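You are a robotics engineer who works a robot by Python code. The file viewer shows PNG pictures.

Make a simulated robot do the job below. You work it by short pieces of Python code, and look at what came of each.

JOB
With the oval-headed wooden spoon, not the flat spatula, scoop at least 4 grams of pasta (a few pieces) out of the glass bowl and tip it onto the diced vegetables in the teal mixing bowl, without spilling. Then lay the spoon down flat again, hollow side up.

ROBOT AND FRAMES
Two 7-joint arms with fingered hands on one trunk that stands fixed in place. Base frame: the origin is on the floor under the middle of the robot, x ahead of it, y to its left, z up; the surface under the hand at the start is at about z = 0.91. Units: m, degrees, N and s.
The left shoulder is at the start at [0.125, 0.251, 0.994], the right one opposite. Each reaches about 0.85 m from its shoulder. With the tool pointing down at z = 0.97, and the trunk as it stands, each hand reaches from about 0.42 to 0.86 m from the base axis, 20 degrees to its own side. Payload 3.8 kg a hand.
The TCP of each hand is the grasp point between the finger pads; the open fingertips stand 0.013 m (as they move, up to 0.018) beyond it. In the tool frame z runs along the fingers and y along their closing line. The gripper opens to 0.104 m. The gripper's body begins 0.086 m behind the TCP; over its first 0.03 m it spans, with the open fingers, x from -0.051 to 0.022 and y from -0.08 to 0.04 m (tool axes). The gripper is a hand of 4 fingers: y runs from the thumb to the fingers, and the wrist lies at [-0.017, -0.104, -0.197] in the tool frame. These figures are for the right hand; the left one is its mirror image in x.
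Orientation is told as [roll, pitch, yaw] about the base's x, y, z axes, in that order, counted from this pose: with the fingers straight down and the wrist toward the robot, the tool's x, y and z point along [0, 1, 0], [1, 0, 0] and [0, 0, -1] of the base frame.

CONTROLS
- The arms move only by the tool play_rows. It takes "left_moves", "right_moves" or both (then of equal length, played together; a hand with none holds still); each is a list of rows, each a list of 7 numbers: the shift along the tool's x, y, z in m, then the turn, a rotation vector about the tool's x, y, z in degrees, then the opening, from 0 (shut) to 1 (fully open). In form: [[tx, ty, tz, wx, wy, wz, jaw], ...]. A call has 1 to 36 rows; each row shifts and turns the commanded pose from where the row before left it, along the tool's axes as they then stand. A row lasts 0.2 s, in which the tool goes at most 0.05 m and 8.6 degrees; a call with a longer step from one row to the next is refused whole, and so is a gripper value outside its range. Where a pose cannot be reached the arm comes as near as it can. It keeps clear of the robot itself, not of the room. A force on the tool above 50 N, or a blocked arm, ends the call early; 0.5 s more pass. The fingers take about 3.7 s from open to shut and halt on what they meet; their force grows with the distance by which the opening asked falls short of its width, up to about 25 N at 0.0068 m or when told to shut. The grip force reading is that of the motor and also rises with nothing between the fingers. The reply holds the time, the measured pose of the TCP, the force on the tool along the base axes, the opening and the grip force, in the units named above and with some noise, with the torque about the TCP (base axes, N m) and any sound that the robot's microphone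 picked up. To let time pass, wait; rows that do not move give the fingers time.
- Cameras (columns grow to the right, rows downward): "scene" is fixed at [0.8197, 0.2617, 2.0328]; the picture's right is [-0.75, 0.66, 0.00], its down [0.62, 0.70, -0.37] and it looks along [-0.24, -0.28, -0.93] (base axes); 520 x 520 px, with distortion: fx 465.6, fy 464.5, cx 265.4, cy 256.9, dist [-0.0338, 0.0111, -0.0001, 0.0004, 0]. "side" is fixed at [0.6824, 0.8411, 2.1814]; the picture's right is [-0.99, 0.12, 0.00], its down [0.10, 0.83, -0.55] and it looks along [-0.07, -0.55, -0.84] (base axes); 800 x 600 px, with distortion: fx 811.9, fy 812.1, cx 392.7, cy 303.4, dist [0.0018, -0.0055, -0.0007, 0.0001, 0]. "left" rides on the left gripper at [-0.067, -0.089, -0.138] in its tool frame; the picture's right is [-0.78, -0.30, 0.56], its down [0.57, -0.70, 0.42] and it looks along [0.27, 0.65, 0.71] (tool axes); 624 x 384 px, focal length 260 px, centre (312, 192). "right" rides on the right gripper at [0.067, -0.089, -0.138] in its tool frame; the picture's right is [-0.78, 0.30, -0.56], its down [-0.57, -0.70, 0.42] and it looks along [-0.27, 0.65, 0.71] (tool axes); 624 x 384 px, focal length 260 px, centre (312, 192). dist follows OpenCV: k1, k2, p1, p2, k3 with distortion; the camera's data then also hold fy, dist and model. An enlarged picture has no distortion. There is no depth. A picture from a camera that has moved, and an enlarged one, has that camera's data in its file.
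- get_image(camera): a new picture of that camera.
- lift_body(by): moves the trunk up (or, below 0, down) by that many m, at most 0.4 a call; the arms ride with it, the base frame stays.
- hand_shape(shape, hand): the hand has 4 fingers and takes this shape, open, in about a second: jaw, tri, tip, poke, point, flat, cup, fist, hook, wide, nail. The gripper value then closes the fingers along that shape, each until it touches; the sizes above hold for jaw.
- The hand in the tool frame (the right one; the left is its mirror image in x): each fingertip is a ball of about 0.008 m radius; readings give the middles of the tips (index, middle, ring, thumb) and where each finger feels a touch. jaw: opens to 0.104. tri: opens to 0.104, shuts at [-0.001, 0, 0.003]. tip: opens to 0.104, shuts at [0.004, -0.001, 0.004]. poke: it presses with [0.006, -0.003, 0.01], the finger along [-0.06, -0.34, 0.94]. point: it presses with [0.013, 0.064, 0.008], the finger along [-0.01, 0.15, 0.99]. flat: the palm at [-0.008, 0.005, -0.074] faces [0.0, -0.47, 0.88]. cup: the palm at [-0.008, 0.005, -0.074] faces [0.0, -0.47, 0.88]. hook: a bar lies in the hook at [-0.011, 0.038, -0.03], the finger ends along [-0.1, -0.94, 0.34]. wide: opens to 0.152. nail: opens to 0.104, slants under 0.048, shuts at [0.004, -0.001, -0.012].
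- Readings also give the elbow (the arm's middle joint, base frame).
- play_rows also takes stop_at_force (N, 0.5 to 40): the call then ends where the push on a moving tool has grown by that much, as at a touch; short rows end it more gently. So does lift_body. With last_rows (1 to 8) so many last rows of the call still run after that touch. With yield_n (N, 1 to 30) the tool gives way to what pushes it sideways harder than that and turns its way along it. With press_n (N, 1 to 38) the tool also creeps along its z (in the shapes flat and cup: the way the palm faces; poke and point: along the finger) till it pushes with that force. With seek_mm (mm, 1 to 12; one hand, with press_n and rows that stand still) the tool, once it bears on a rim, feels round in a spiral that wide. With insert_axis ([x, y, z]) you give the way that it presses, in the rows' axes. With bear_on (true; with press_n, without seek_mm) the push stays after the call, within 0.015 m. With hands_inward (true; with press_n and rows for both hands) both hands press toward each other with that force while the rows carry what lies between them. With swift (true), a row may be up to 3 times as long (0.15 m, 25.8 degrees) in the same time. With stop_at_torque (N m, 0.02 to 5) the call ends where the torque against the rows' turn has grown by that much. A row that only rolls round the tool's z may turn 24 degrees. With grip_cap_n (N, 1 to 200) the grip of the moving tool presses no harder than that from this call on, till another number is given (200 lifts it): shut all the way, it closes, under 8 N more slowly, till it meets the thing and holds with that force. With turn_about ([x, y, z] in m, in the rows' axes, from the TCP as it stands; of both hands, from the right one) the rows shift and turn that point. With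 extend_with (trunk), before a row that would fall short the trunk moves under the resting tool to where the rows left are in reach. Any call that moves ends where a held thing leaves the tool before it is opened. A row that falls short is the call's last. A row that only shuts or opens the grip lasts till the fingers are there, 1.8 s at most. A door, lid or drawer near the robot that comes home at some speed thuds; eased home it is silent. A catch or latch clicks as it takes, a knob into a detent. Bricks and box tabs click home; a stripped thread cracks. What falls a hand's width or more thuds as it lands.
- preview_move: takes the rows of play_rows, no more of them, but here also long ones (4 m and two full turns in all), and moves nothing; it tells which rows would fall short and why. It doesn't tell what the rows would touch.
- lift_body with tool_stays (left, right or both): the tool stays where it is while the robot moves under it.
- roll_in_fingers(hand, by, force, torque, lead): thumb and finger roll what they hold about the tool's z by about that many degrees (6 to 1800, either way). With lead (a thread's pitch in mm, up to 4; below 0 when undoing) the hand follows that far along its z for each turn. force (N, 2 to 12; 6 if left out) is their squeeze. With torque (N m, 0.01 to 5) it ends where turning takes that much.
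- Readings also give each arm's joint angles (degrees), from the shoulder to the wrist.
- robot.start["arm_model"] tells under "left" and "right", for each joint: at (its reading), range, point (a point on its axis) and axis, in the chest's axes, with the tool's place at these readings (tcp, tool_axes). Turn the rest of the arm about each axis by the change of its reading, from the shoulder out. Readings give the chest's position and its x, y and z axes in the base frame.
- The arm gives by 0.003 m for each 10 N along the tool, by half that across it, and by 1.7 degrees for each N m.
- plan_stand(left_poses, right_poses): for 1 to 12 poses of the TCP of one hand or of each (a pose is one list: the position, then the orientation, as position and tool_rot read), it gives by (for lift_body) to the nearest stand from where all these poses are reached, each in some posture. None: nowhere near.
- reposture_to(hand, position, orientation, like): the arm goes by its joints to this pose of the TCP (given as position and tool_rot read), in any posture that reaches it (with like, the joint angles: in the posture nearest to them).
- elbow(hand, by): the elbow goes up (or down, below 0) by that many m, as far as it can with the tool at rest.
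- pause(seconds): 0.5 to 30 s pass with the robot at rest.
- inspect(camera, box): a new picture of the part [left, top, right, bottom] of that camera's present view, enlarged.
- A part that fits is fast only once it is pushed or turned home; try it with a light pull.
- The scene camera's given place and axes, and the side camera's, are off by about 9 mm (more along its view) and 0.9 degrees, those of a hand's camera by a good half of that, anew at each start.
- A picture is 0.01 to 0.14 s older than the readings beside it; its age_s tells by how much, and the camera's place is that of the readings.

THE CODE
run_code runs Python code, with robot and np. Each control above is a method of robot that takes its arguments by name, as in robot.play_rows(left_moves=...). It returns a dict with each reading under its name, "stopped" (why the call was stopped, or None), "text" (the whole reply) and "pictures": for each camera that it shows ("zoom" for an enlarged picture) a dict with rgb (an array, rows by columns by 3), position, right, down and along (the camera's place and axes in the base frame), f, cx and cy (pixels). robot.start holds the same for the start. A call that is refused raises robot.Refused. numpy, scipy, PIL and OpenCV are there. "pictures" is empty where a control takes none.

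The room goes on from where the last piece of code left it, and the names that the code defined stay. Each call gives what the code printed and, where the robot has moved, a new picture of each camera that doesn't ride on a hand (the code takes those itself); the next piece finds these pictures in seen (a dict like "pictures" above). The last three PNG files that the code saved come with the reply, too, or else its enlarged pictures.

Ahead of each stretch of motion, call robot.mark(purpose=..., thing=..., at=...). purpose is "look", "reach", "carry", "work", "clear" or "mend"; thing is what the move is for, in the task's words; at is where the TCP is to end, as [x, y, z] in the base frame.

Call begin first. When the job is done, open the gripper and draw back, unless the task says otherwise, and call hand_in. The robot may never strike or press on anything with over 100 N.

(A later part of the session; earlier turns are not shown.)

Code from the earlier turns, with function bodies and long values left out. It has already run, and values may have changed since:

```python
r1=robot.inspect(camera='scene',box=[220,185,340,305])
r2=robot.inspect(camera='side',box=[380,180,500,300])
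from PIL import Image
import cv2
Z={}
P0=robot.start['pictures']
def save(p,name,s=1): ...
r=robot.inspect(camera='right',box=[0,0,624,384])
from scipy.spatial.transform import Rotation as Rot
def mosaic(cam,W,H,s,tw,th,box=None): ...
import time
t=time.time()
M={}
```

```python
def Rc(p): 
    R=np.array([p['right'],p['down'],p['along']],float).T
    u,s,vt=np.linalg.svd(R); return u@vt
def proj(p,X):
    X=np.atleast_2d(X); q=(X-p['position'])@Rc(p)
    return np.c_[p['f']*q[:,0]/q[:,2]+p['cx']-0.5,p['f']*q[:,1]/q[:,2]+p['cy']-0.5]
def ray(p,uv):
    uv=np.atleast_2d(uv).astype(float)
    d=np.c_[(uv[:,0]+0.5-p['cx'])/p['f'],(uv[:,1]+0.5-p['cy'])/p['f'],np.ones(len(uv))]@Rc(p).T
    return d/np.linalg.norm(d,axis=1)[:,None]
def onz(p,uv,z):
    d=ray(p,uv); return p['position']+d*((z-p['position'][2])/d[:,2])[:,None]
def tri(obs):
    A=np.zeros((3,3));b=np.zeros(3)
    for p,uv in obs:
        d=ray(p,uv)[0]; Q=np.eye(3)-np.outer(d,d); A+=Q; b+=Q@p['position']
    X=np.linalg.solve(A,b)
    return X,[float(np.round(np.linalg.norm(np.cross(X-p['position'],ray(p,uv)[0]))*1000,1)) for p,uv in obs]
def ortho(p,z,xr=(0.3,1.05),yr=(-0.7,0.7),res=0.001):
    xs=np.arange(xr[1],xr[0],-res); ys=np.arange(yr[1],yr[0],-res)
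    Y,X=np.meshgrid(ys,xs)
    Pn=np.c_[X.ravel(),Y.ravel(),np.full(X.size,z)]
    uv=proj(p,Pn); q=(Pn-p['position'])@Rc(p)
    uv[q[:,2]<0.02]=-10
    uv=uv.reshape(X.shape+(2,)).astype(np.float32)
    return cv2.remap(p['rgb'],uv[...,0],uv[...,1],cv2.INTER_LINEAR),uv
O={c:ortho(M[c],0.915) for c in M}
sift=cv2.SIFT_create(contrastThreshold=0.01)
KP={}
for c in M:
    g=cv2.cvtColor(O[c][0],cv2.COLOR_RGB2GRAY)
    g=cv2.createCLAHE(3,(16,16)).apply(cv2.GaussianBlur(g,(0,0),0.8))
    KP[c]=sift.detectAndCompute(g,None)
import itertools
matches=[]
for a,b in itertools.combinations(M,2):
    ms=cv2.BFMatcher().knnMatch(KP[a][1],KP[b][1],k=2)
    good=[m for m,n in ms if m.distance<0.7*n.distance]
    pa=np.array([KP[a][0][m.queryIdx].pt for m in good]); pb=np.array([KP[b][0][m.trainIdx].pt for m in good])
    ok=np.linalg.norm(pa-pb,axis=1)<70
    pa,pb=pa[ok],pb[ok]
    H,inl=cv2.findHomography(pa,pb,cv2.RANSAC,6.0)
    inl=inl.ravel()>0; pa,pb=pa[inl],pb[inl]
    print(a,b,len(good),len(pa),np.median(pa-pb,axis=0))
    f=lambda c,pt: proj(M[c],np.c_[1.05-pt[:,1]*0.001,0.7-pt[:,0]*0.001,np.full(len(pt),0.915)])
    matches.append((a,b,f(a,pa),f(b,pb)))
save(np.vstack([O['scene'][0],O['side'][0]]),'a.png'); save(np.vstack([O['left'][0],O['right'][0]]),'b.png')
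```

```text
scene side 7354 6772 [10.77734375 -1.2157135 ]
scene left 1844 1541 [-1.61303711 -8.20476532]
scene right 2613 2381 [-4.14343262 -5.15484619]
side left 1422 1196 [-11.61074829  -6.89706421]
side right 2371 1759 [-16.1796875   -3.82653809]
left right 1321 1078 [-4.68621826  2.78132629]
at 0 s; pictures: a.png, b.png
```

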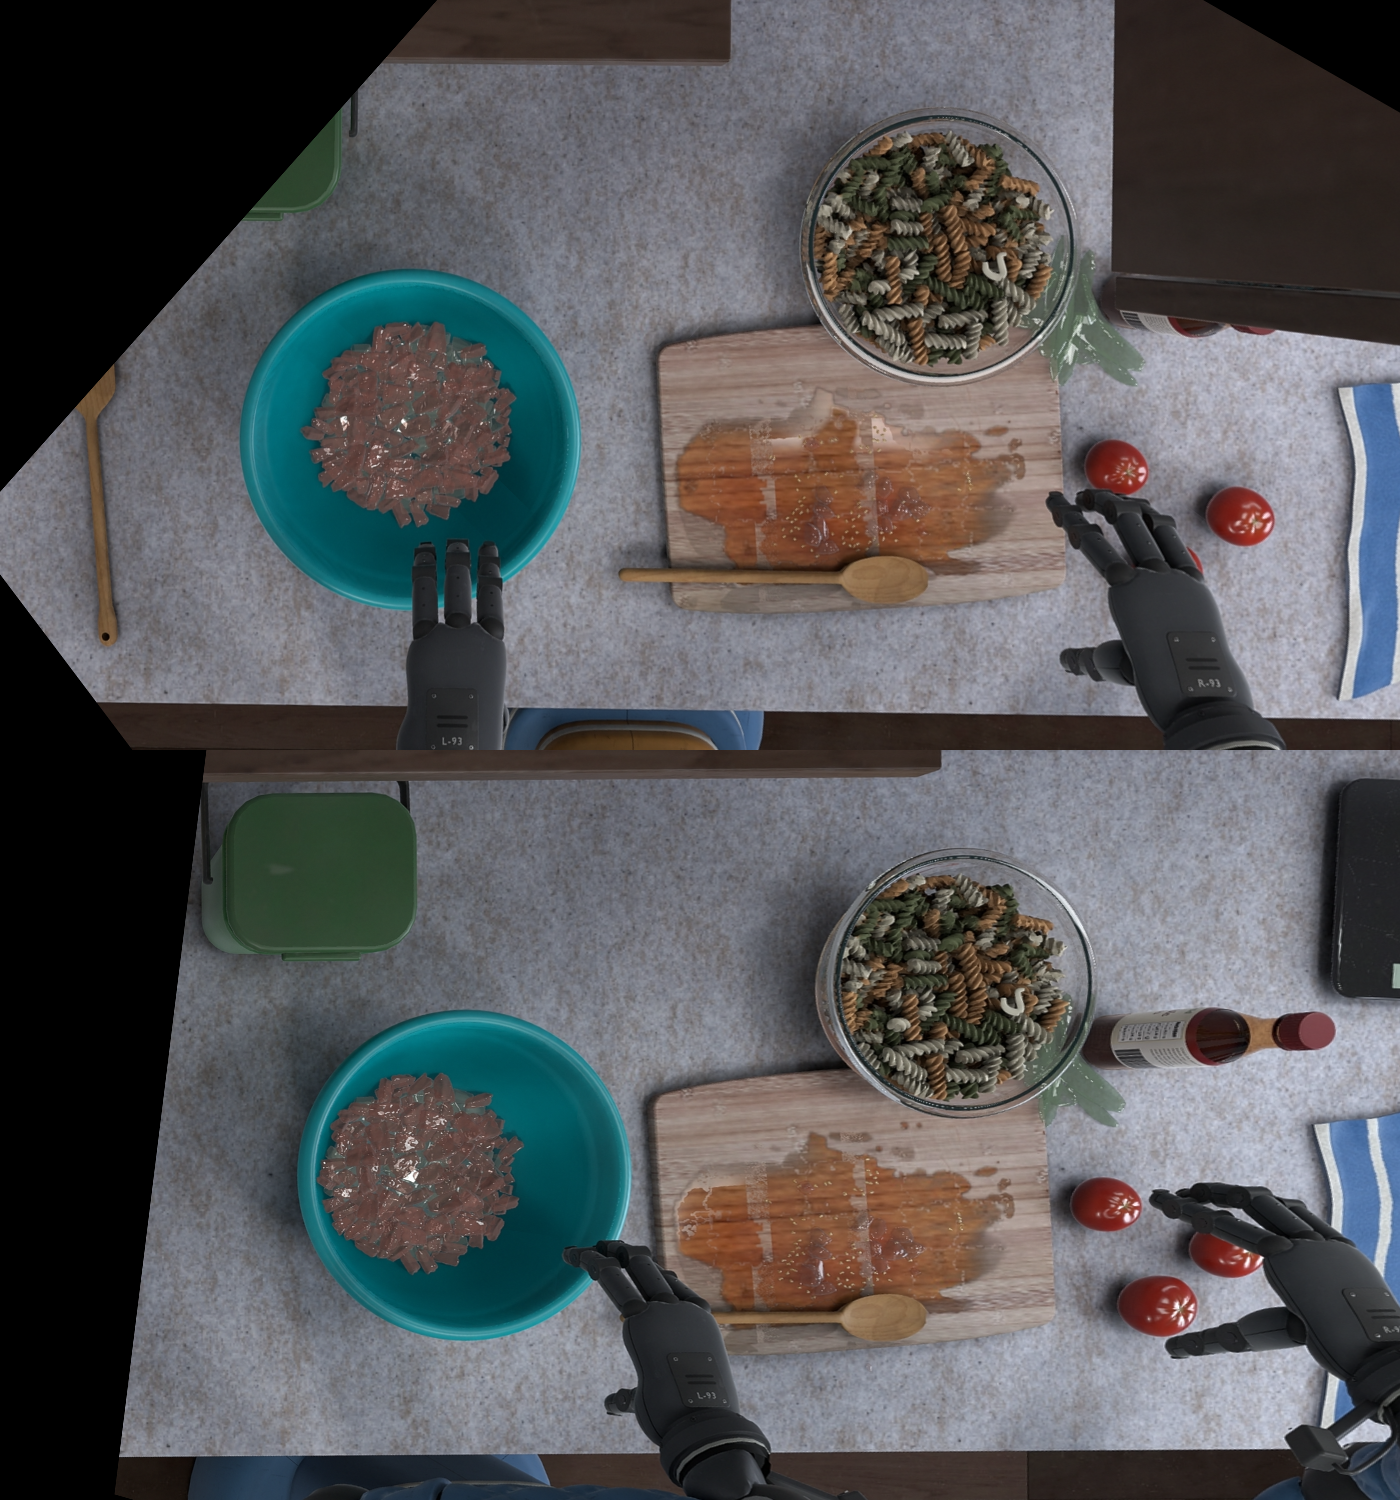

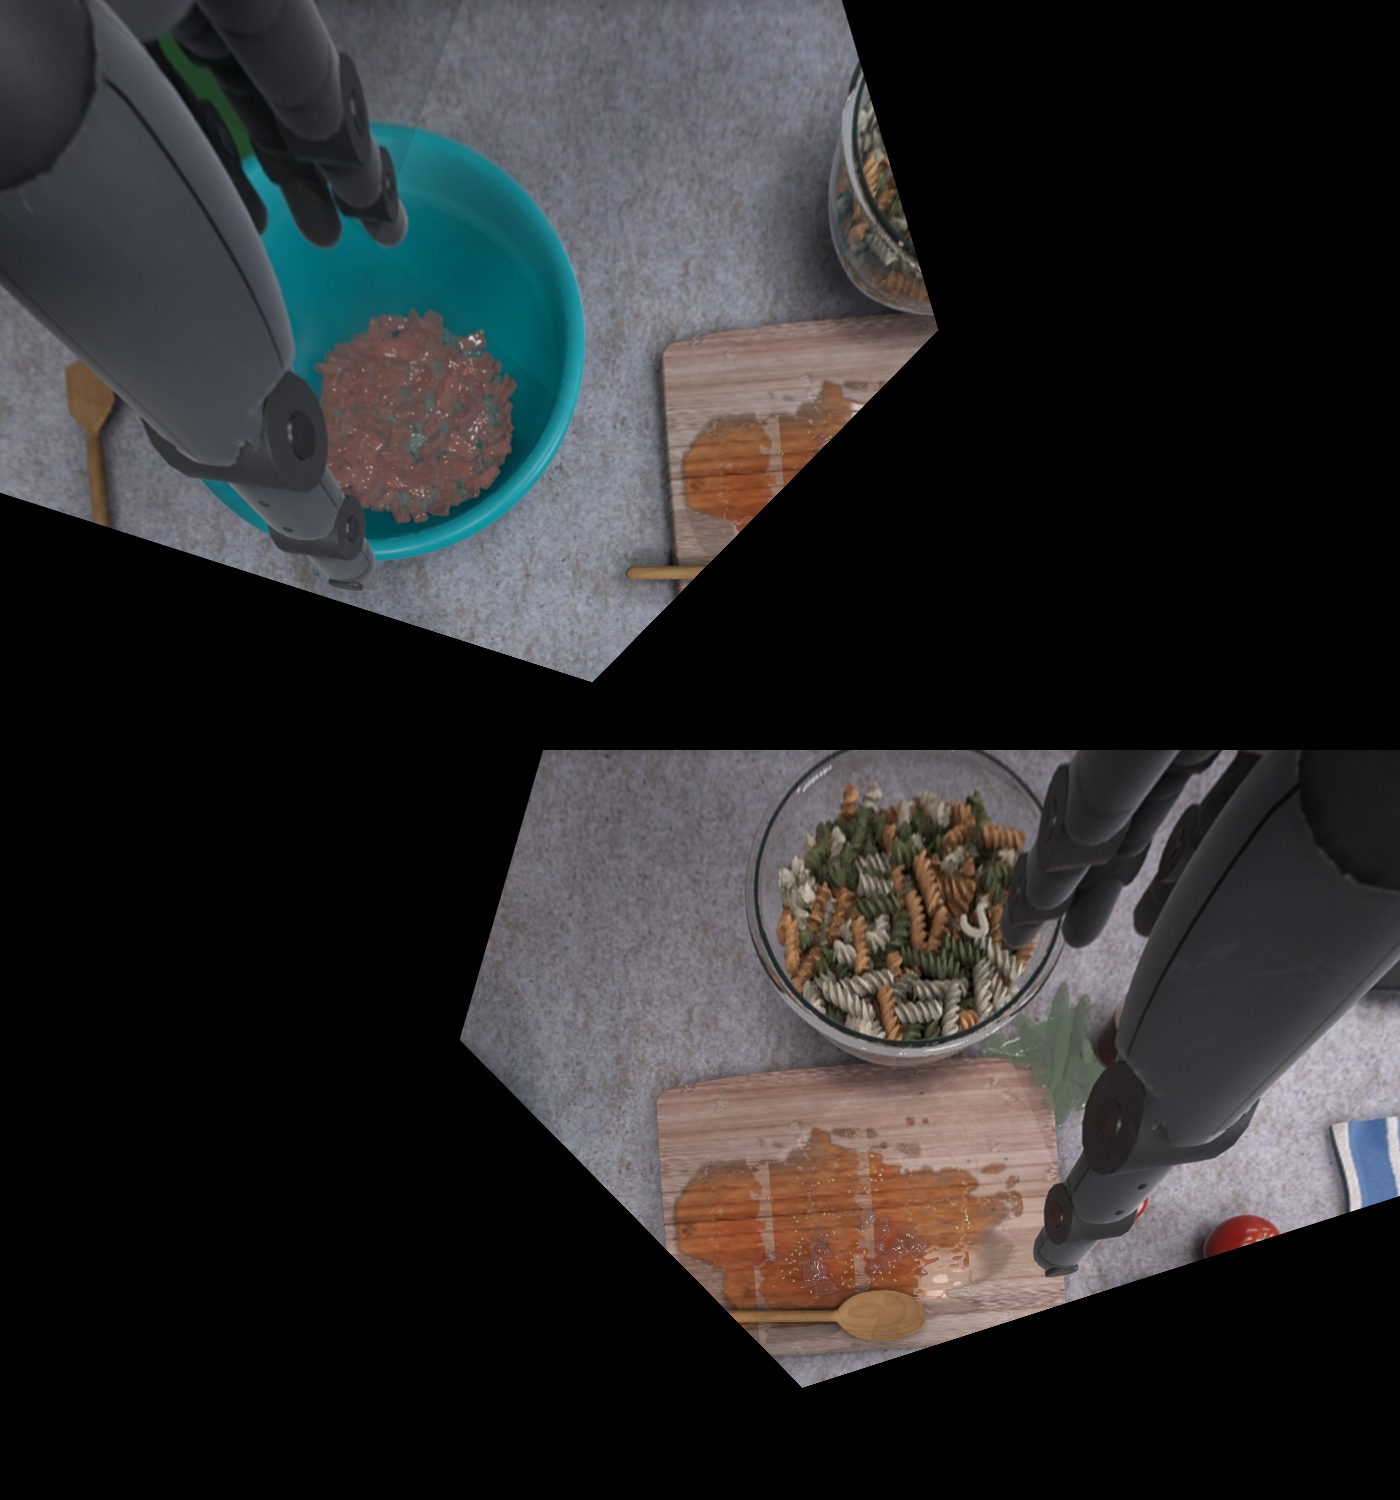

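```python
R0=np.array([[0,1,0],[1,0,0],[0,0,-1]],float).T
def toolR(rpy): return Rot.from_euler('xyz',rpy,degrees=True).as_matrix()@R0
def rpy_of(R): return Rot.from_matrix(R@R0.T).as_euler('xyz',degrees=True)
S=robot.start
tips={h:np.array(S[h+'_position'])+np.array(S[h+'_fingertips'])@toolR(S[h+'_tool_rot']).T for h in('left','right')}
def crop(p,c,half,s,marks=[]):
    x0,y0=int(c[0]-half),int(c[1]-half)
    Mx=np.array([[s,0,-s*x0+0.5*s-0.5],[0,s,-s*y0+0.5*s-0.5]],float)
    im=cv2.warpAffine(p['rgb'],Mx,(int(2*half*s),int(2*half*s)),flags=cv2.INTER_CUBIC)
    im=(255*(im/255.)**0.6).astype(np.uint8)
    q=dict(p); q.update(rgb=im,f=p['f']*s,cx=(p['cx']-x0)*s,cy=(p['cy']-y0)*s); return q
from scipy.optimize import least_squares
def adj(p,v):
    q=dict(p); R=Rot.from_rotvec(v[3:6]).as_matrix()@Rc(p)
    q.update(position=p['position']+v[:3],right=R[:,0],down=R[:,1],along=R[:,2]); return q
names=['scene','side','left','right']
sel=[]
rng=np.random.default_rng(0)
for a,b,ua,ub in matches:
    X=onz(M[a],ua,0.915)
    inb=(X[:,0]>0.51)&(X[:,0]<0.69)&(X[:,1]<0.01)&(X[:,1]>-0.33)
    cnt=~((X[:,0]<0.76)&(X[:,1]<0.10)&(X[:,1]>-0.6))&(np.hypot(X[:,0]-0.62,X[:,1]-0.29)>0.19)&(np.hypot(X[:,0]-0.81,X[:,1]+0.23)>0.17)&(X[:,0]>0.36)&(X[:,1]>-0.62)&(X[:,1]<0.57)
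    for k,m in enumerate((cnt,inb)):
        i=np.where(m)[0]
        if len(i)>150: i=rng.choice(i,150,replace=False)
        if len(i): sel.append((a,b,ua[i],ub[i],k))
anch=[]
def res(v):
    C={c:adj(M[c],v[6*i:6*i+6]) for i,c in enumerate(names)}
    r=[]
    for a,b,ua,ub,k in sel:
        e=((onz(C[a],ua,v[24+k])-onz(C[b],ub,v[24+k]))[:,:2]/0.0006).ravel()
        r.append(np.sign(e)*np.sqrt(np.log1p(e*e)))
    for i,c in enumerate(names):
        s=1 if i<2 else 0.55
        r.append(v[6*i:6*i+3]/(0.006*s)); r.append(v[6*i+3:6*i+6]/np.radians(0.55*s))
    for c,X,uv0,sg in anch:
        d=ray(C[c],uv0)[0]; r.append(np.cross(X-C[c]['position'],d)/sg)
    return np.concatenate(r)
v0=np.r_[np.zeros(24),0.91,0.925]
sol=least_squares(res,v0,x_scale=0.001); v=sol.x
for i,c in enumerate(names): print(c,np.round(v[6*i:6*i+3]*1000,1),np.round(np.degrees(v[6*i+3:6*i+6]),2))
print(v[24:],np.sqrt(np.mean(sol.fun**2)))
C={c:adj(M[c],v[6*i:6*i+6]) for i,c in enumerate(names)}
ims=[];CR={}
for c in('scene','side'):
    row=[]
    for h in('left','right'):
        q=crop(C[c],proj(C[c],tips[h][[1,3]].mean(0))[0],150,2.5); CR[c,h]=q
        im=q['rgb'].copy()
        for X,uv in zip(tips[h],proj(q,tips[h])):
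            cv2.circle(im,tuple(np.round(uv).astype(int)),int(q['f']*0.008/np.linalg.norm(X-q['position'])),(255,255,0),1)
        row.append(im)
    ims.append(np.hstack(row))
save(np.vstack(ims),'a.png')
ims=[]
for h in('left','right'):
    q=C[h]; im=(255*(q['rgb']/255.)**0.6).astype(np.uint8)
    for X in tips[h]:
        d=X-q['position']; d/=np.linalg.norm(d); a=np.cross(d,[0,0,1]); a/=np.linalg.norm(a); b=np.cross(d,a)
        th=np.linspace(0,2*np.pi,40)[:,None]
        cv2.polylines(im,[np.round(proj(q,X+0.008*(a*np.cos(th)+b*np.sin(th)))).astype(np.int32)],True,(255,255,0),1)
    ims.append(im[280:768,440:820])
save(np.hstack(ims),'b.png',2)
```

```text
scene [ -3.3  -9.4 -11.9] [0.52 0.33 0.86]
side [-0.2 -3.8  8.2] [ 0.01  0.2  -0.07]
left [ 3.5  0.9 -2.6] [ 0.27 -0.12 -0.02]
right [-2.4  3.1  3.7] [0.34 0.21 0.07]
[0.91486906 0.92892336] 0.3580100384124686
at 0 s; pictures: a.png, b.png
```

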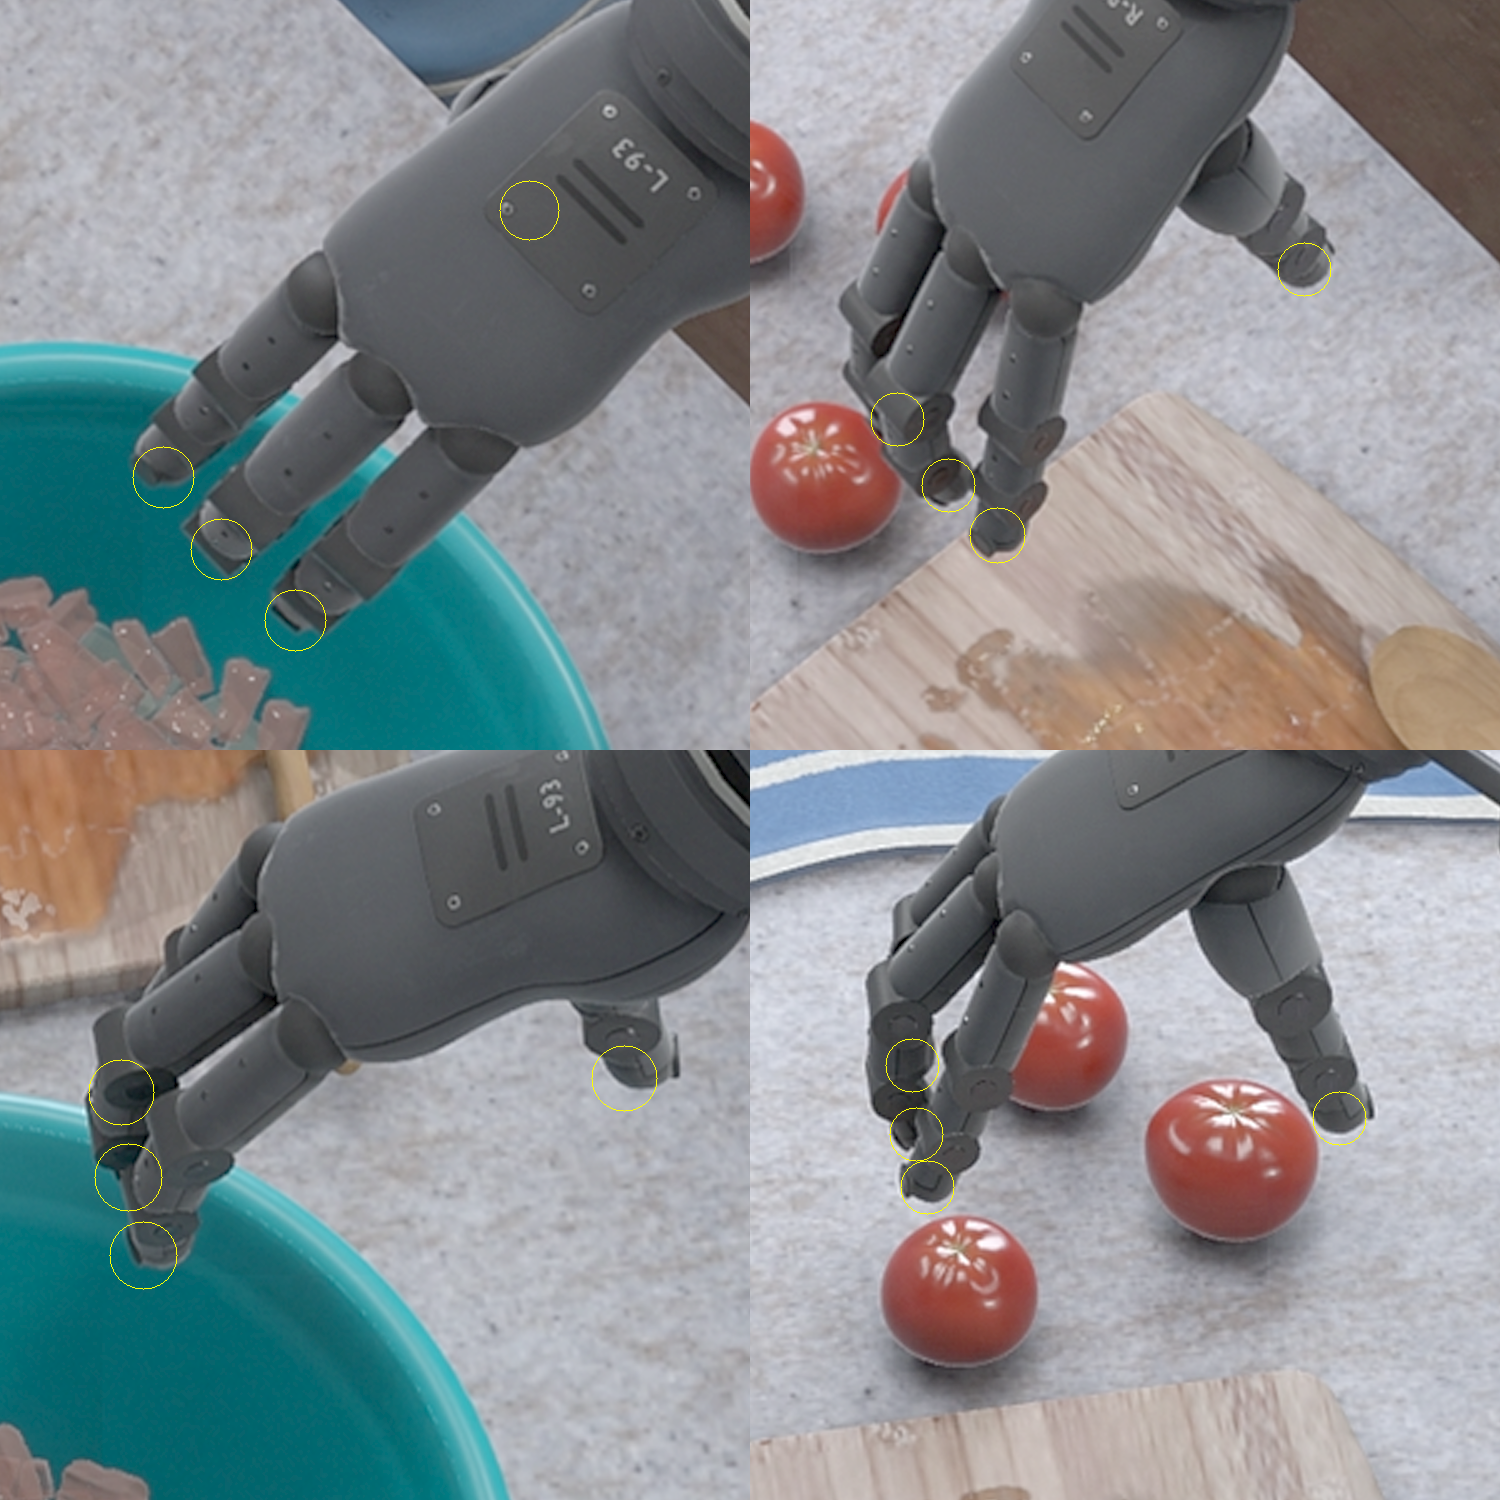

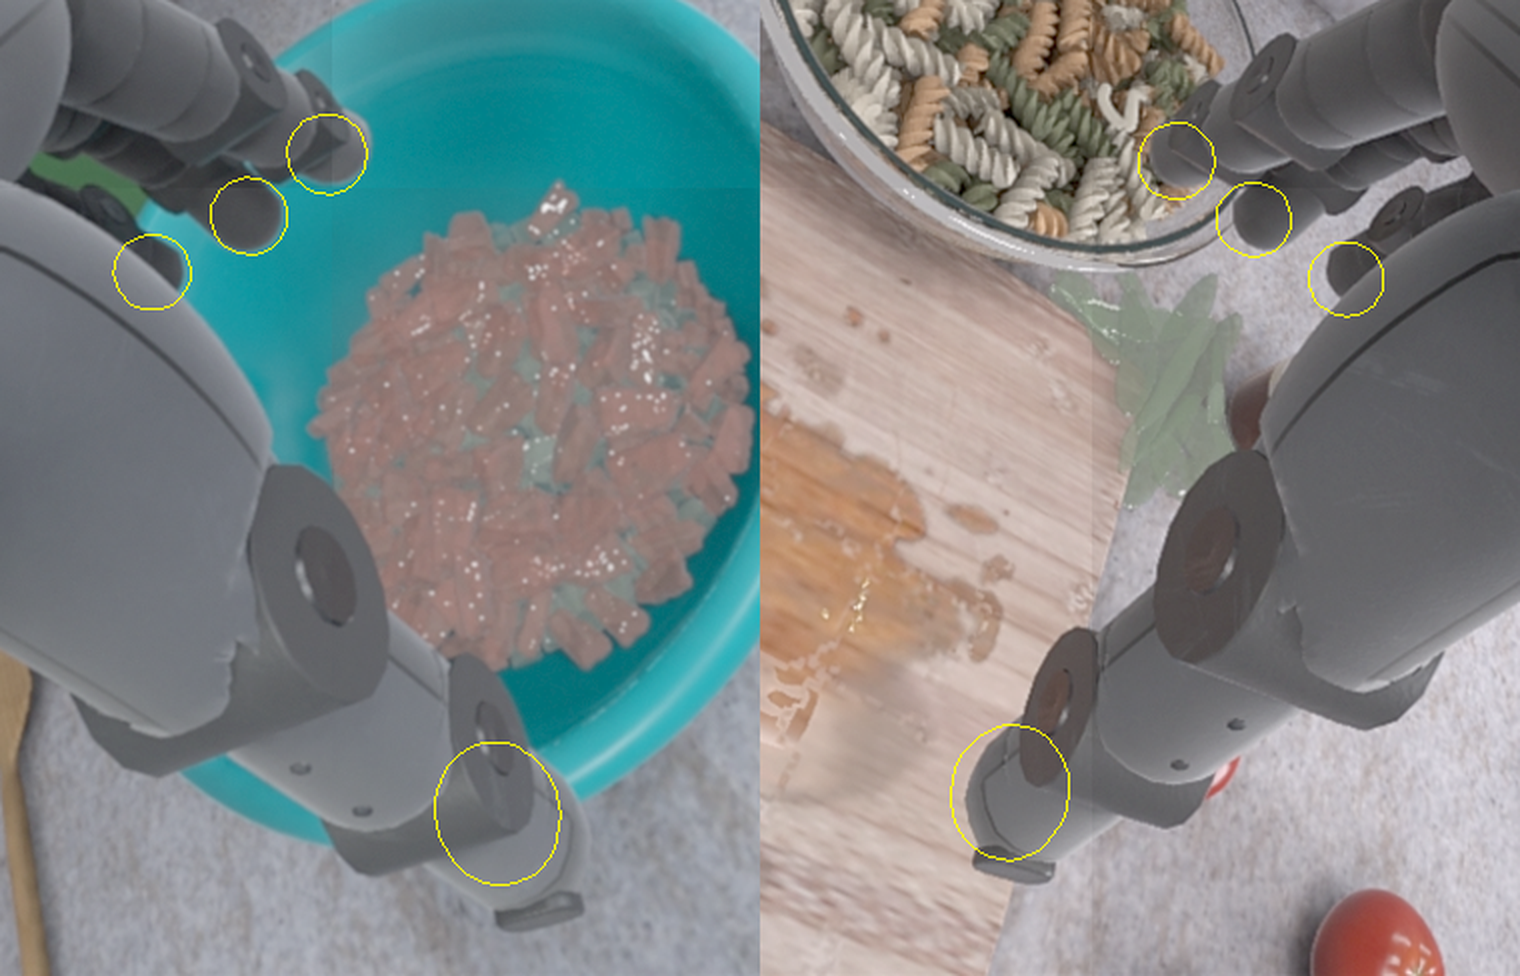

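```python
def back(q,c,uv): # crop px -> mosaic px
    s=q['f']/C[c]['f']; return [(uv[0]+0.5-q['cx'])/s+C[c]['cx']-0.5,(uv[1]+0.5-q['cy'])/s+C[c]['cy']-0.5]
anch=[]
for c,h,i,uv in [('scene','right',3,(554,264)),('scene','right',0,(248,531)),('side','left',3,(640,312)),('side','left',2,(155,495)),('side','right',3,(588,360)),('side','right',0,(180,430)),('scene','left',0,(165,460))]:
    anch.append((c,tips[h][i],back(CR[c,h],c,uv),0.0013))
for h,i,uv in [('left',0,(335,150)),('left',1,(250,216)),('left',3,(525,840)),('right',0,(423,155)),('right',1,(504,215)),('right',2,(598,270)),('right',3,(260,803))]:
    anch.append((h,tips[h][i],(uv[0]/2+440,uv[1]/2+280),0.0013))
scr=[(c,h,k,back(CR[c,h],c,uv)) for c,h,k,uv in [('scene','left',0,(508,208)),('side','left',0,(434,58)),('scene','right',0,(335,116)),('side','right',0,(382,39)),('scene','left',1,(589,290)),('side','left',1,(454,152)),('scene','right',1,(275,57)),('scene','left',2,(609,110)),('side','left',2,(562,7)),('scene','right',2,(412,18))]]
def res2(v):
    r=[res(v[:26])]
    Cc={c:adj(M[c],v[6*i:6*i+6]) for i,c in enumerate(names)}
    for c,h,k,uv in scr:
        p=v[26+3*k:29+3*k]*([-1,1,1] if h=='left' else [1,1,1])
        X=np.array(S[h+'_position'])+toolR(S[h+'_tool_rot'])@p
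        r.append(np.cross(X-Cc[c]['position'],ray(Cc[c],uv)[0])/0.0007)
    return np.concatenate(r)
sol=least_squares(res2,np.r_[v[:26],[0,-0.02,-0.12]*3],x_scale=0.001); v=sol.x
for i,c in enumerate(names): print(c,np.round(v[6*i:6*i+3]*1000,1),np.round(np.degrees(v[6*i+3:6*i+6]),2))
print(v[24:],np.round(sol.fun[-72:],1))
V={c:v[6*i:6*i+6].copy() for i,c in enumerate(names)}
C={c:adj(M[c],V[c]) for c in names}
zc,zb=v[24:26]
def fixcam(p,c):
    if c in('scene','side'): return adj(p,V[c])
    A=Rc(p)@Rc(M[c]).T
    return adj(p,np.r_[A@V[c][:3],A@V[c][3:]])
def zoom(c,box): return fixcam(robot.inspect(camera=c,box=[int(b) for b in box])['pictures']['zoom'],c)
Z['gb_scene']=fixcam(Z['gb_scene'],'scene');Z['gb_side']=fixcam(Z['gb_side'],'side')
Z['spoon_scene']=fixcam(Z['spoon_scene'],'scene');Z['spoon_side']=fixcam(Z['spoon_side'],'side')
Z['gb_right']=zoom('right',[180,75,400,211])
Z['spoon_right']=zoom('right',[0,255,195,375])
Z['spoon_left']=zoom('left',[520,205,624,269])
save(Z['gb_right'],'a.png',2);save(Z['spoon_right'],'b.png',2);save(Z['spoon_left'],'c.png',1)
```

```text
scene [  0.4  -8.7 -11.9] [0.52 0.32 0.53]
side [ 6.8 -1.1  8.7] [ 0.02  0.2  -0.41]
left [ 5.8  3.5 -4.3] [ 0.27 -0.12 -0.35]
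right [-1.9  4.8  2. ] [ 0.34  0.21 -0.26]
[ 0.91218218  0.92626156 -0.00201521 -0.00168199 -0.11795176 -0.02629319
 -0.00162681 -0.11757518 -0.0021804  -0.02846177 -0.13306308] [ 0.8  0.1 -0.3  0.6 -0.1 -0.1  0.   0.8 -0.5  0.6 -0.3  0.1  0.2 -0.2
  0.2  0.1  0.3 -0.3 -0.5 -0.2  0.2 -0.4 -0.1 -0.5  0.3 -0.3  0.2 -0.5
  1.3  0.5  0.2 -0.5  0.4 -0.3 -0.6  0.  -0.4 -1.2  0.5  0.1  0.7 -0.3
 -0.   0.2  0.   0.   0.2 -0.1 -0.  -0.1  0.1  0.1 -0.2  0.2 -0.1  0.1
  0.1  0.   0.3 -0.2 -0.  -0.3  0.2 -0.7 -0.4  0.4  0.5 -0.1 -0.  -0.6
  0.5 -0.1]
at 0 s; pictures: a.png, b.png, c.png
```

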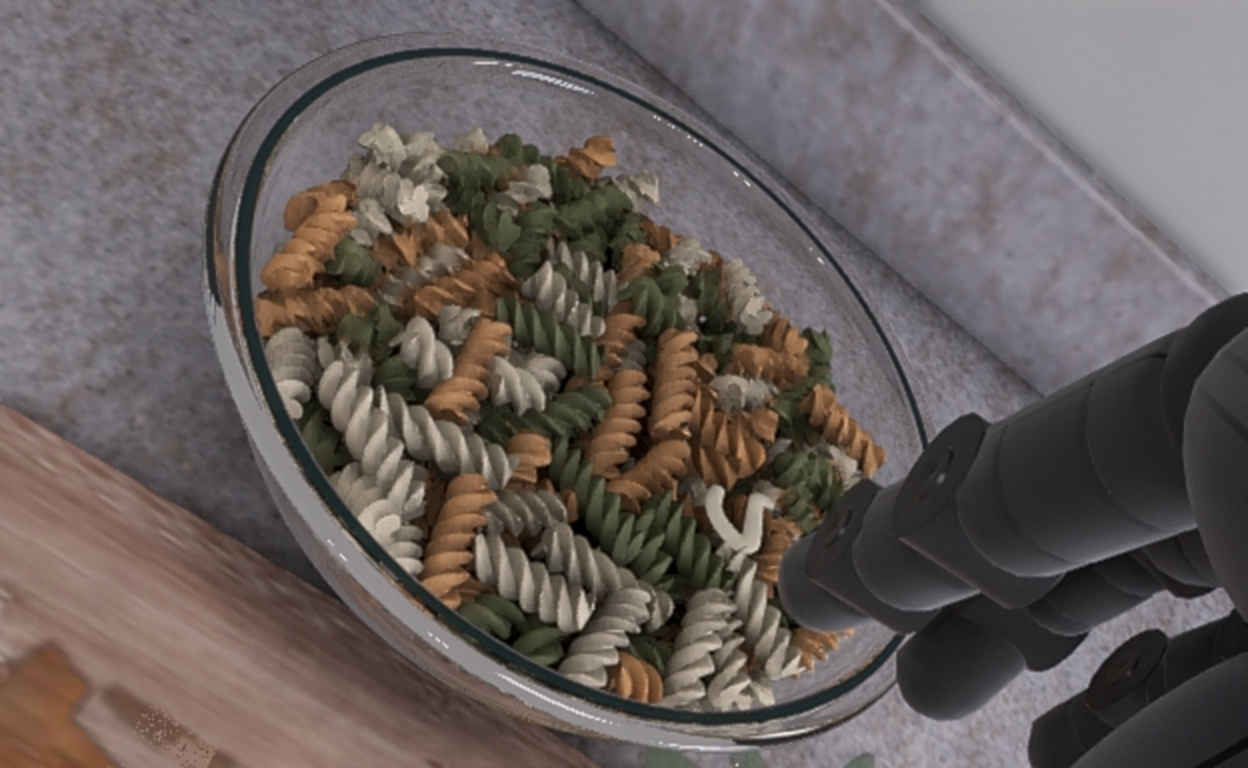

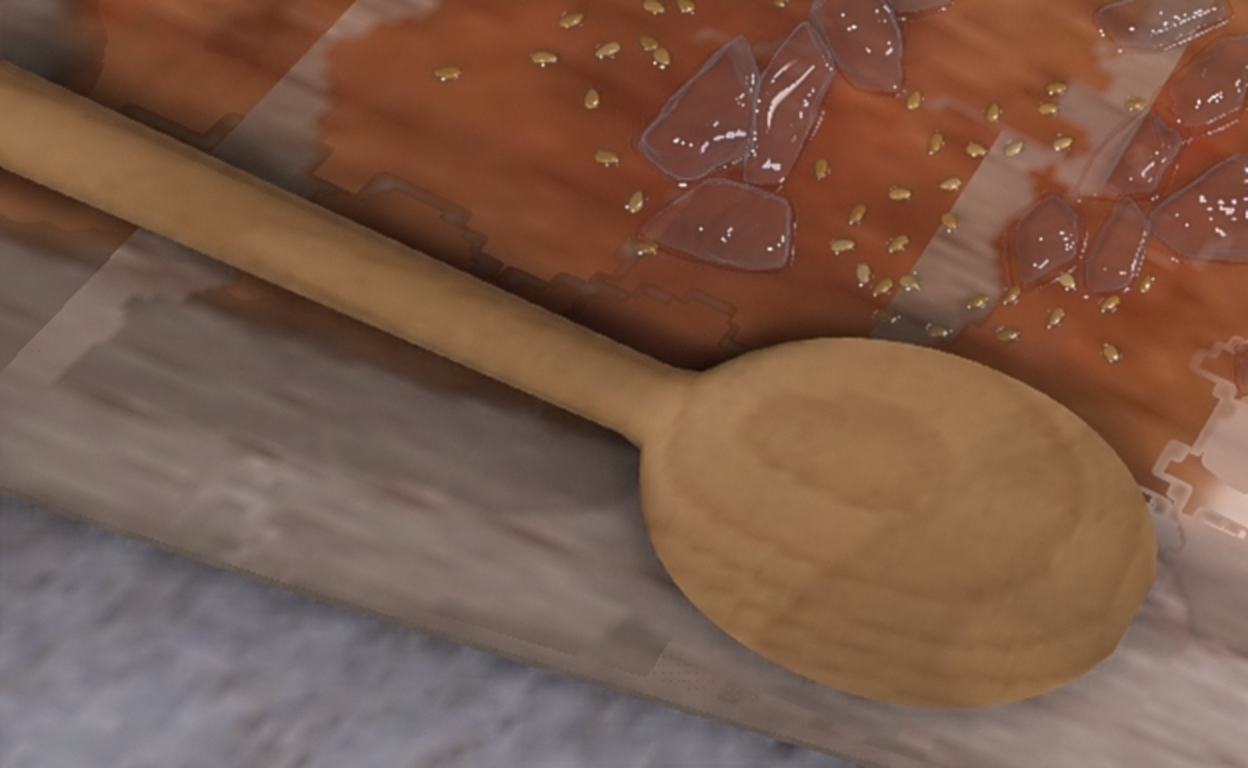

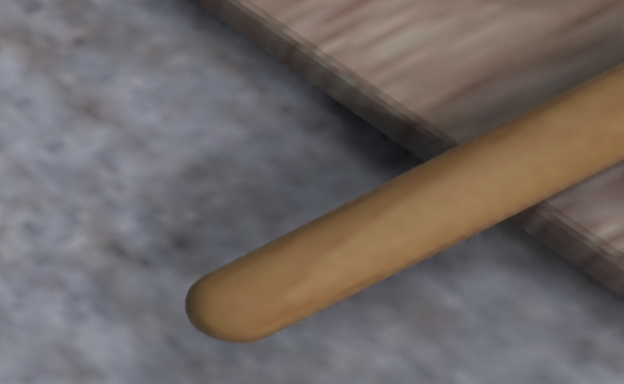

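```python
np.set_printoptions(precision=4,suppress=True,linewidth=160)
def sc(uv,s): return (np.array(uv,float)+0.5)/s-0.5
print('tip',tri([(Z['spoon_scene'],(93,82)),(Z['spoon_side'],(328,104)),(Z['spoon_right'],sc((1137,610),2))]))
print('neck far',tri([(Z['spoon_scene'],(178,184)),(Z['spoon_side'],(345,278)),(Z['spoon_right'],sc((700,371),2))]))
print('neck near',tri([(Z['spoon_scene'],(192,171)),(Z['spoon_side'],(373,271)),(Z['spoon_right'],sc((641,447),2))]))
print('end ball',tri([(Z['spoon_scene'],(425,430)),(Z['spoon_left'],(230,305))]))
def circfit(obs,x0):
    def f(x):
        return np.concatenate([np.linalg.norm(onz(p,uv,x[2])[:,:2]-x[:2],axis=1)-x[3] for p,uv in obs])
    s=least_squares(f,x0); return s.x,np.abs(s.fun).max()
print('glass dark ring',circfit([(Z['gb_scene'],sc([(520,127),(102,560),(500,897),(915,480),(200,280),(800,200),(800,765),(190,780)],2)),
 (Z['gb_side'],sc([(660,88),(132,470),(560,804),(1065,420),(300,200),(900,152),(900,700),(250,705)],1.5)),
 (Z['gb_right'],sc([(450,51),(243,250),(700,717),(850,285),(330,495),(700,130),(500,652)],2))],[0.8,-0.2,1,0.11]))
print('glass outer',circfit([(Z['gb_scene'],sc([(540,103),(76,560),(957,470),(170,290),(830,195),(160,790)],2)),
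 (Z['gb_side'],sc([(660,68),(99,480),(1103,420),(300,170),(900,125)],1.5)),
 (Z['gb_right'],sc([(440,32),(205,250),(740,750),(700,122)],2))],[0.8,-0.2,1,0.11]))
print('teal',circfit([(C['scene'],[(1000,945),(804,1160),(1030,1401),(1243,1180),(870,1000),(1180,1335),(870,1335)]),
 (C['side'],[(700,826),(465,1045),(700,1271),(947,1040)]),(C['left'],[(710,262),(869,440),(780,645),(600,295)])],[0.6,0.3,1,0.15]))
for n,a,b,c in [('squig end',(478,370),(656,316),(715,492)),('squig2',(420,350),(620,268),(765,497)),('orange mid',(690,538),(737,570),(470,372)),('orange2',(793,366),(953,476),(457,540)),('white',(755,460),(845,530),(455,445)),('or3',(540,475),(648,442),(618,422)),('or4',(445,500),(535,420),(675,383)),('white5',(655,315),(858,365),(590,565)),('w6',(742,308),(942,392),(533,582)),('w7',(592,228),(862,263),(700,645)),('g',(568,578),(600,542),(548,335)),('static or',(790,695),(735,757),(305,245)),('static or2',(215,447),(378,262),(845,430)),('w8',(828,468),(915,575),(358,420)),('static green',(420,755),(400,635),(580,218))]:
    print(n,tri([(Z['gb_scene'],sc(a,2)),(Z['gb_side'],sc(b,1.5)),(Z['gb_right'],sc(c,2))]))
print('shelf corner',tri([(C['scene'],(384,1178)),(C['side'],(134,554))]))
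print('cabinet corner',tri([(C['scene'],(327,677)),(C['side'],(320,148))]))
print('veg',tri([(C['scene'],(1143,1210)),(C['side'],(822,1190))]))
print(onz(C['scene'],[(1005,1178)],0.93),onz(C['side'],[(708,1100)],0.93),onz(C['left'],[(708,495)],0.93))
print('bottle',onz(C['side'],[(464,365)],zc))
ims=[]
for k in('spoon_scene','spoon_side','spoon_right','spoon_left'):
    im,_=ortho(Z[k],0.935,(0.44,0.52),(-0.24,0.10),0.00025); ims.append(im)
save(np.vstack(ims),'a.png')
```

```text
tip (array([ 0.4809, -0.2136,  0.9377]), [0.9, 1.1, 0.3])
neck far (array([ 0.4861, -0.1304,  0.9319]), [0.4, 0.4, 0.9])
neck near (array([ 0.4745, -0.1309,  0.9336]), [0.3, 0.1, 0.2])
end ball (array([0.4807, 0.0785, 0.9333]), [0.1, 0.1])
glass dark ring (array([ 0.8037, -0.192 ,  1.0074,  0.1179]), np.float64(0.002688400451231629))
glass outer (array([ 0.8032, -0.1915,  1.0061,  0.1264]), np.float64(0.001060636013782229))
teal (array([0.6288, 0.2853, 1.0289, 0.1519]), np.float64(0.003022756585955605))
squig end (array([ 0.7888, -0.2351,  0.9994]), [0.2, 0.4, 0.2])
squig2 (array([ 0.7976, -0.2498,  1.0025]), [0.5, 0.6, 0.5])
orange mid (array([ 0.7728, -0.1545,  0.9927]), [0.6, 0.5, 0.4])
orange2 (array([ 0.7173, -0.1773,  0.9942]), [0.1, 0.6, 0.6])
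white (array([ 0.7446, -0.162 ,  0.9945]), [1.6, 0.7, 1.1])
or3 (array([ 0.7938, -0.1991,  0.9929]), [0.2, 0.3, 0.2])
or4 (array([ 0.8206, -0.2083,  0.9961]), [1.5, 1.3, 0.3])
white5 (array([ 0.7383, -0.2144,  0.9964]), [1.8, 0.5, 2.2])
w6 (array([ 0.7177, -0.2005,  0.9988]), [0.4, 0.4, 0.2])
w7 (array([ 0.736 , -0.2514,  0.9959]), [0.4, 1.2, 0.9])
g (array([ 0.8066, -0.1675,  0.9926]), [0.4, 0.4, 0.4])
static or (array([ 0.7779, -0.098 ,  0.9891]), [1.0, 0.9, 0.3])
static or2 (array([ 0.8609, -0.2691,  0.9925]), [0.3, 0.4, 0.2])
w8 (array([ 0.7285, -0.1406,  1.    ]), [2.0, 0.1, 2.2])
static green (array([ 0.8651, -0.1536,  0.986 ]), [4.6, 6.8, 2.6])
shelf corner (array([0.9274, 0.0726, 1.2909]), [0.1, 0.1])
cabinet corner (array([ 0.7974, -0.1002,  1.4217]), [0.4, 0.4])
veg (array([0.5685, 0.3706, 0.9558]), [3.7, 3.7])
[[0.6281 0.2899 0.93  ]] [[0.6282 0.2873 0.93  ]] [[0.6171 0.2789 0.93  ]]
bottle [[ 0.7519 -0.4264  0.9122]]
at 0 s; pictures: a.png
```

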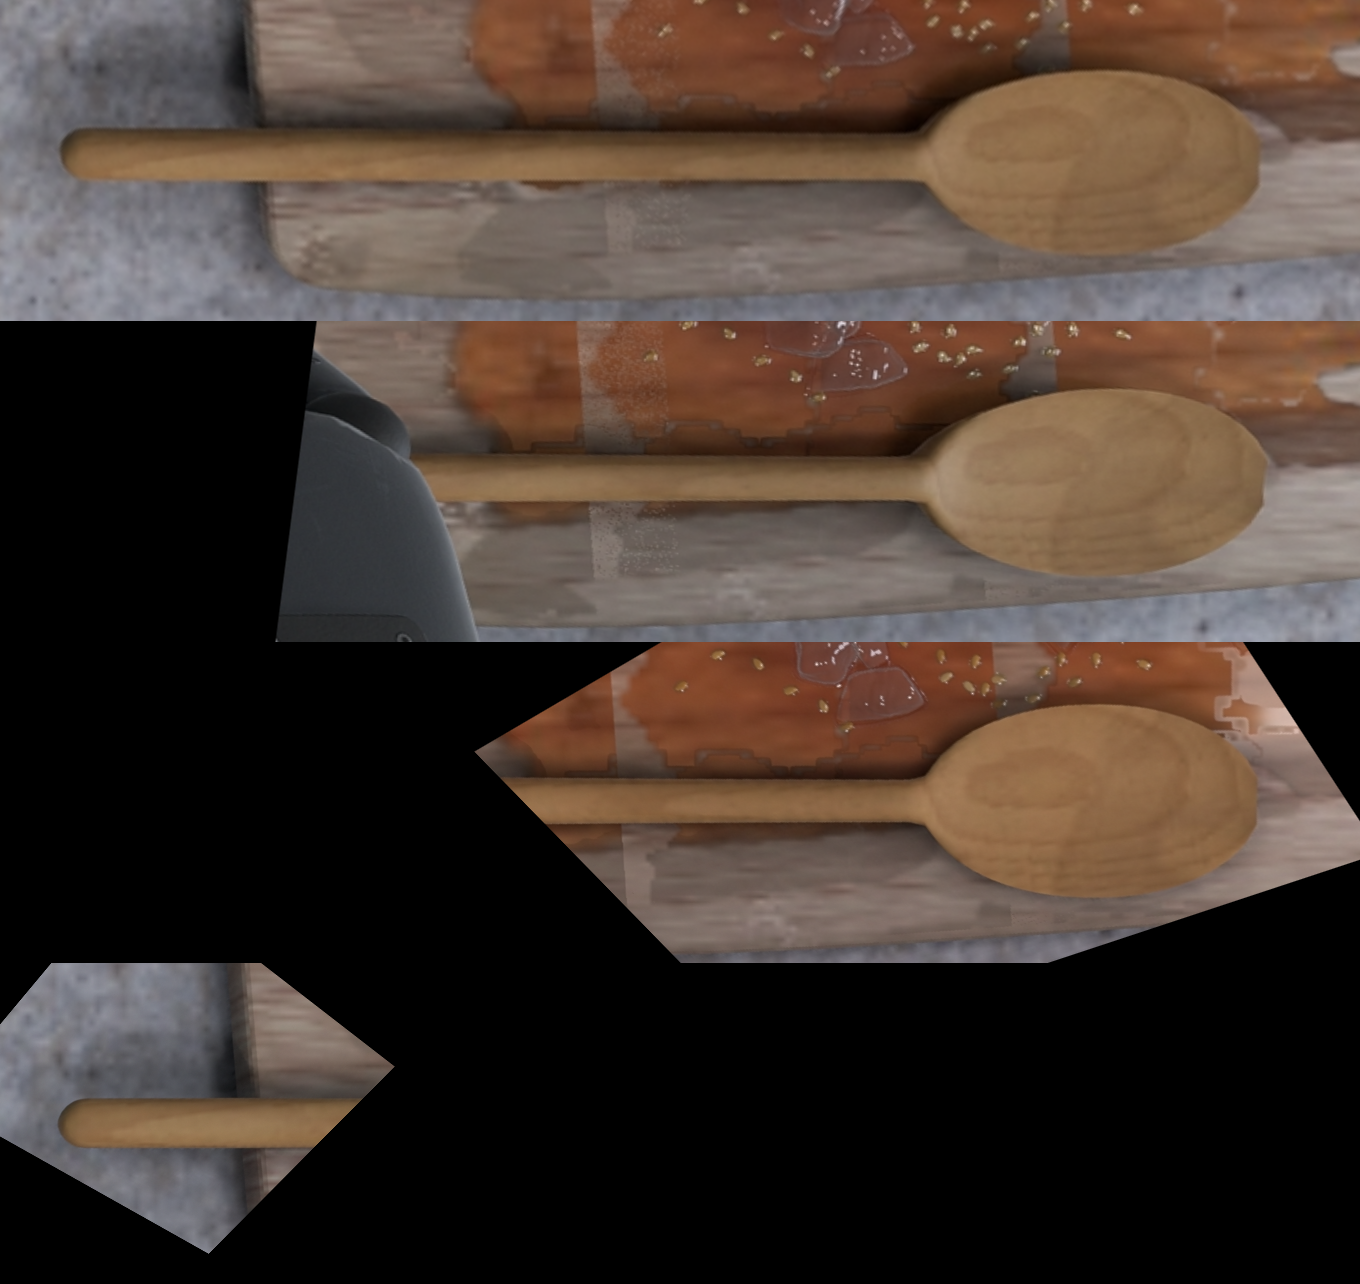

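```python
def grid(im,xr,yr,res,step=0.02):
    im=im.copy()
    for x in np.arange(np.ceil(xr[0]/step)*step,xr[1],step):
        r=int((xr[1]-x)/res); cv2.line(im,(0,r),(14,r),(255,255,0),1); cv2.putText(im,'%.2f'%x,(16,r+4),0,0.45,(255,255,0),1)
        for y in np.arange(np.ceil(yr[0]/step)*step,yr[1],step):
            cv2.circle(im,(int((yr[1]-y)/res),r),2,(0,255,255),-1)
    for y in np.arange(np.ceil(yr[0]/step)*step,yr[1],step):
        c=int((yr[1]-y)/res); cv2.putText(im,'%.2f'%y,(c-20,14),0,0.45,(255,255,0),1)
    return im
def gam(im,g=0.7): return (255*(im/255.)**g).astype(np.uint8)
Z['p_scene']=zoom('scene',[95,230,192,327])
Z['p_right']=zoom('right',[215,120,335,215])
Z['p_left']=zoom('left',[445,0,610,60])
xr,yr=(0.67,0.93),(-0.32,-0.06)
save(grid(gam(ortho(Z['p_scene'],0.992,xr,yr,0.0002)[0]),xr,yr,0.0002),'a.png')
save(gam(Z['p_right']['rgb']),'b.png',2); save(gam(Z['p_left']['rgb']),'c.png',2)
```

```text
at 0 s; pictures: a.png, b.png, c.png
```

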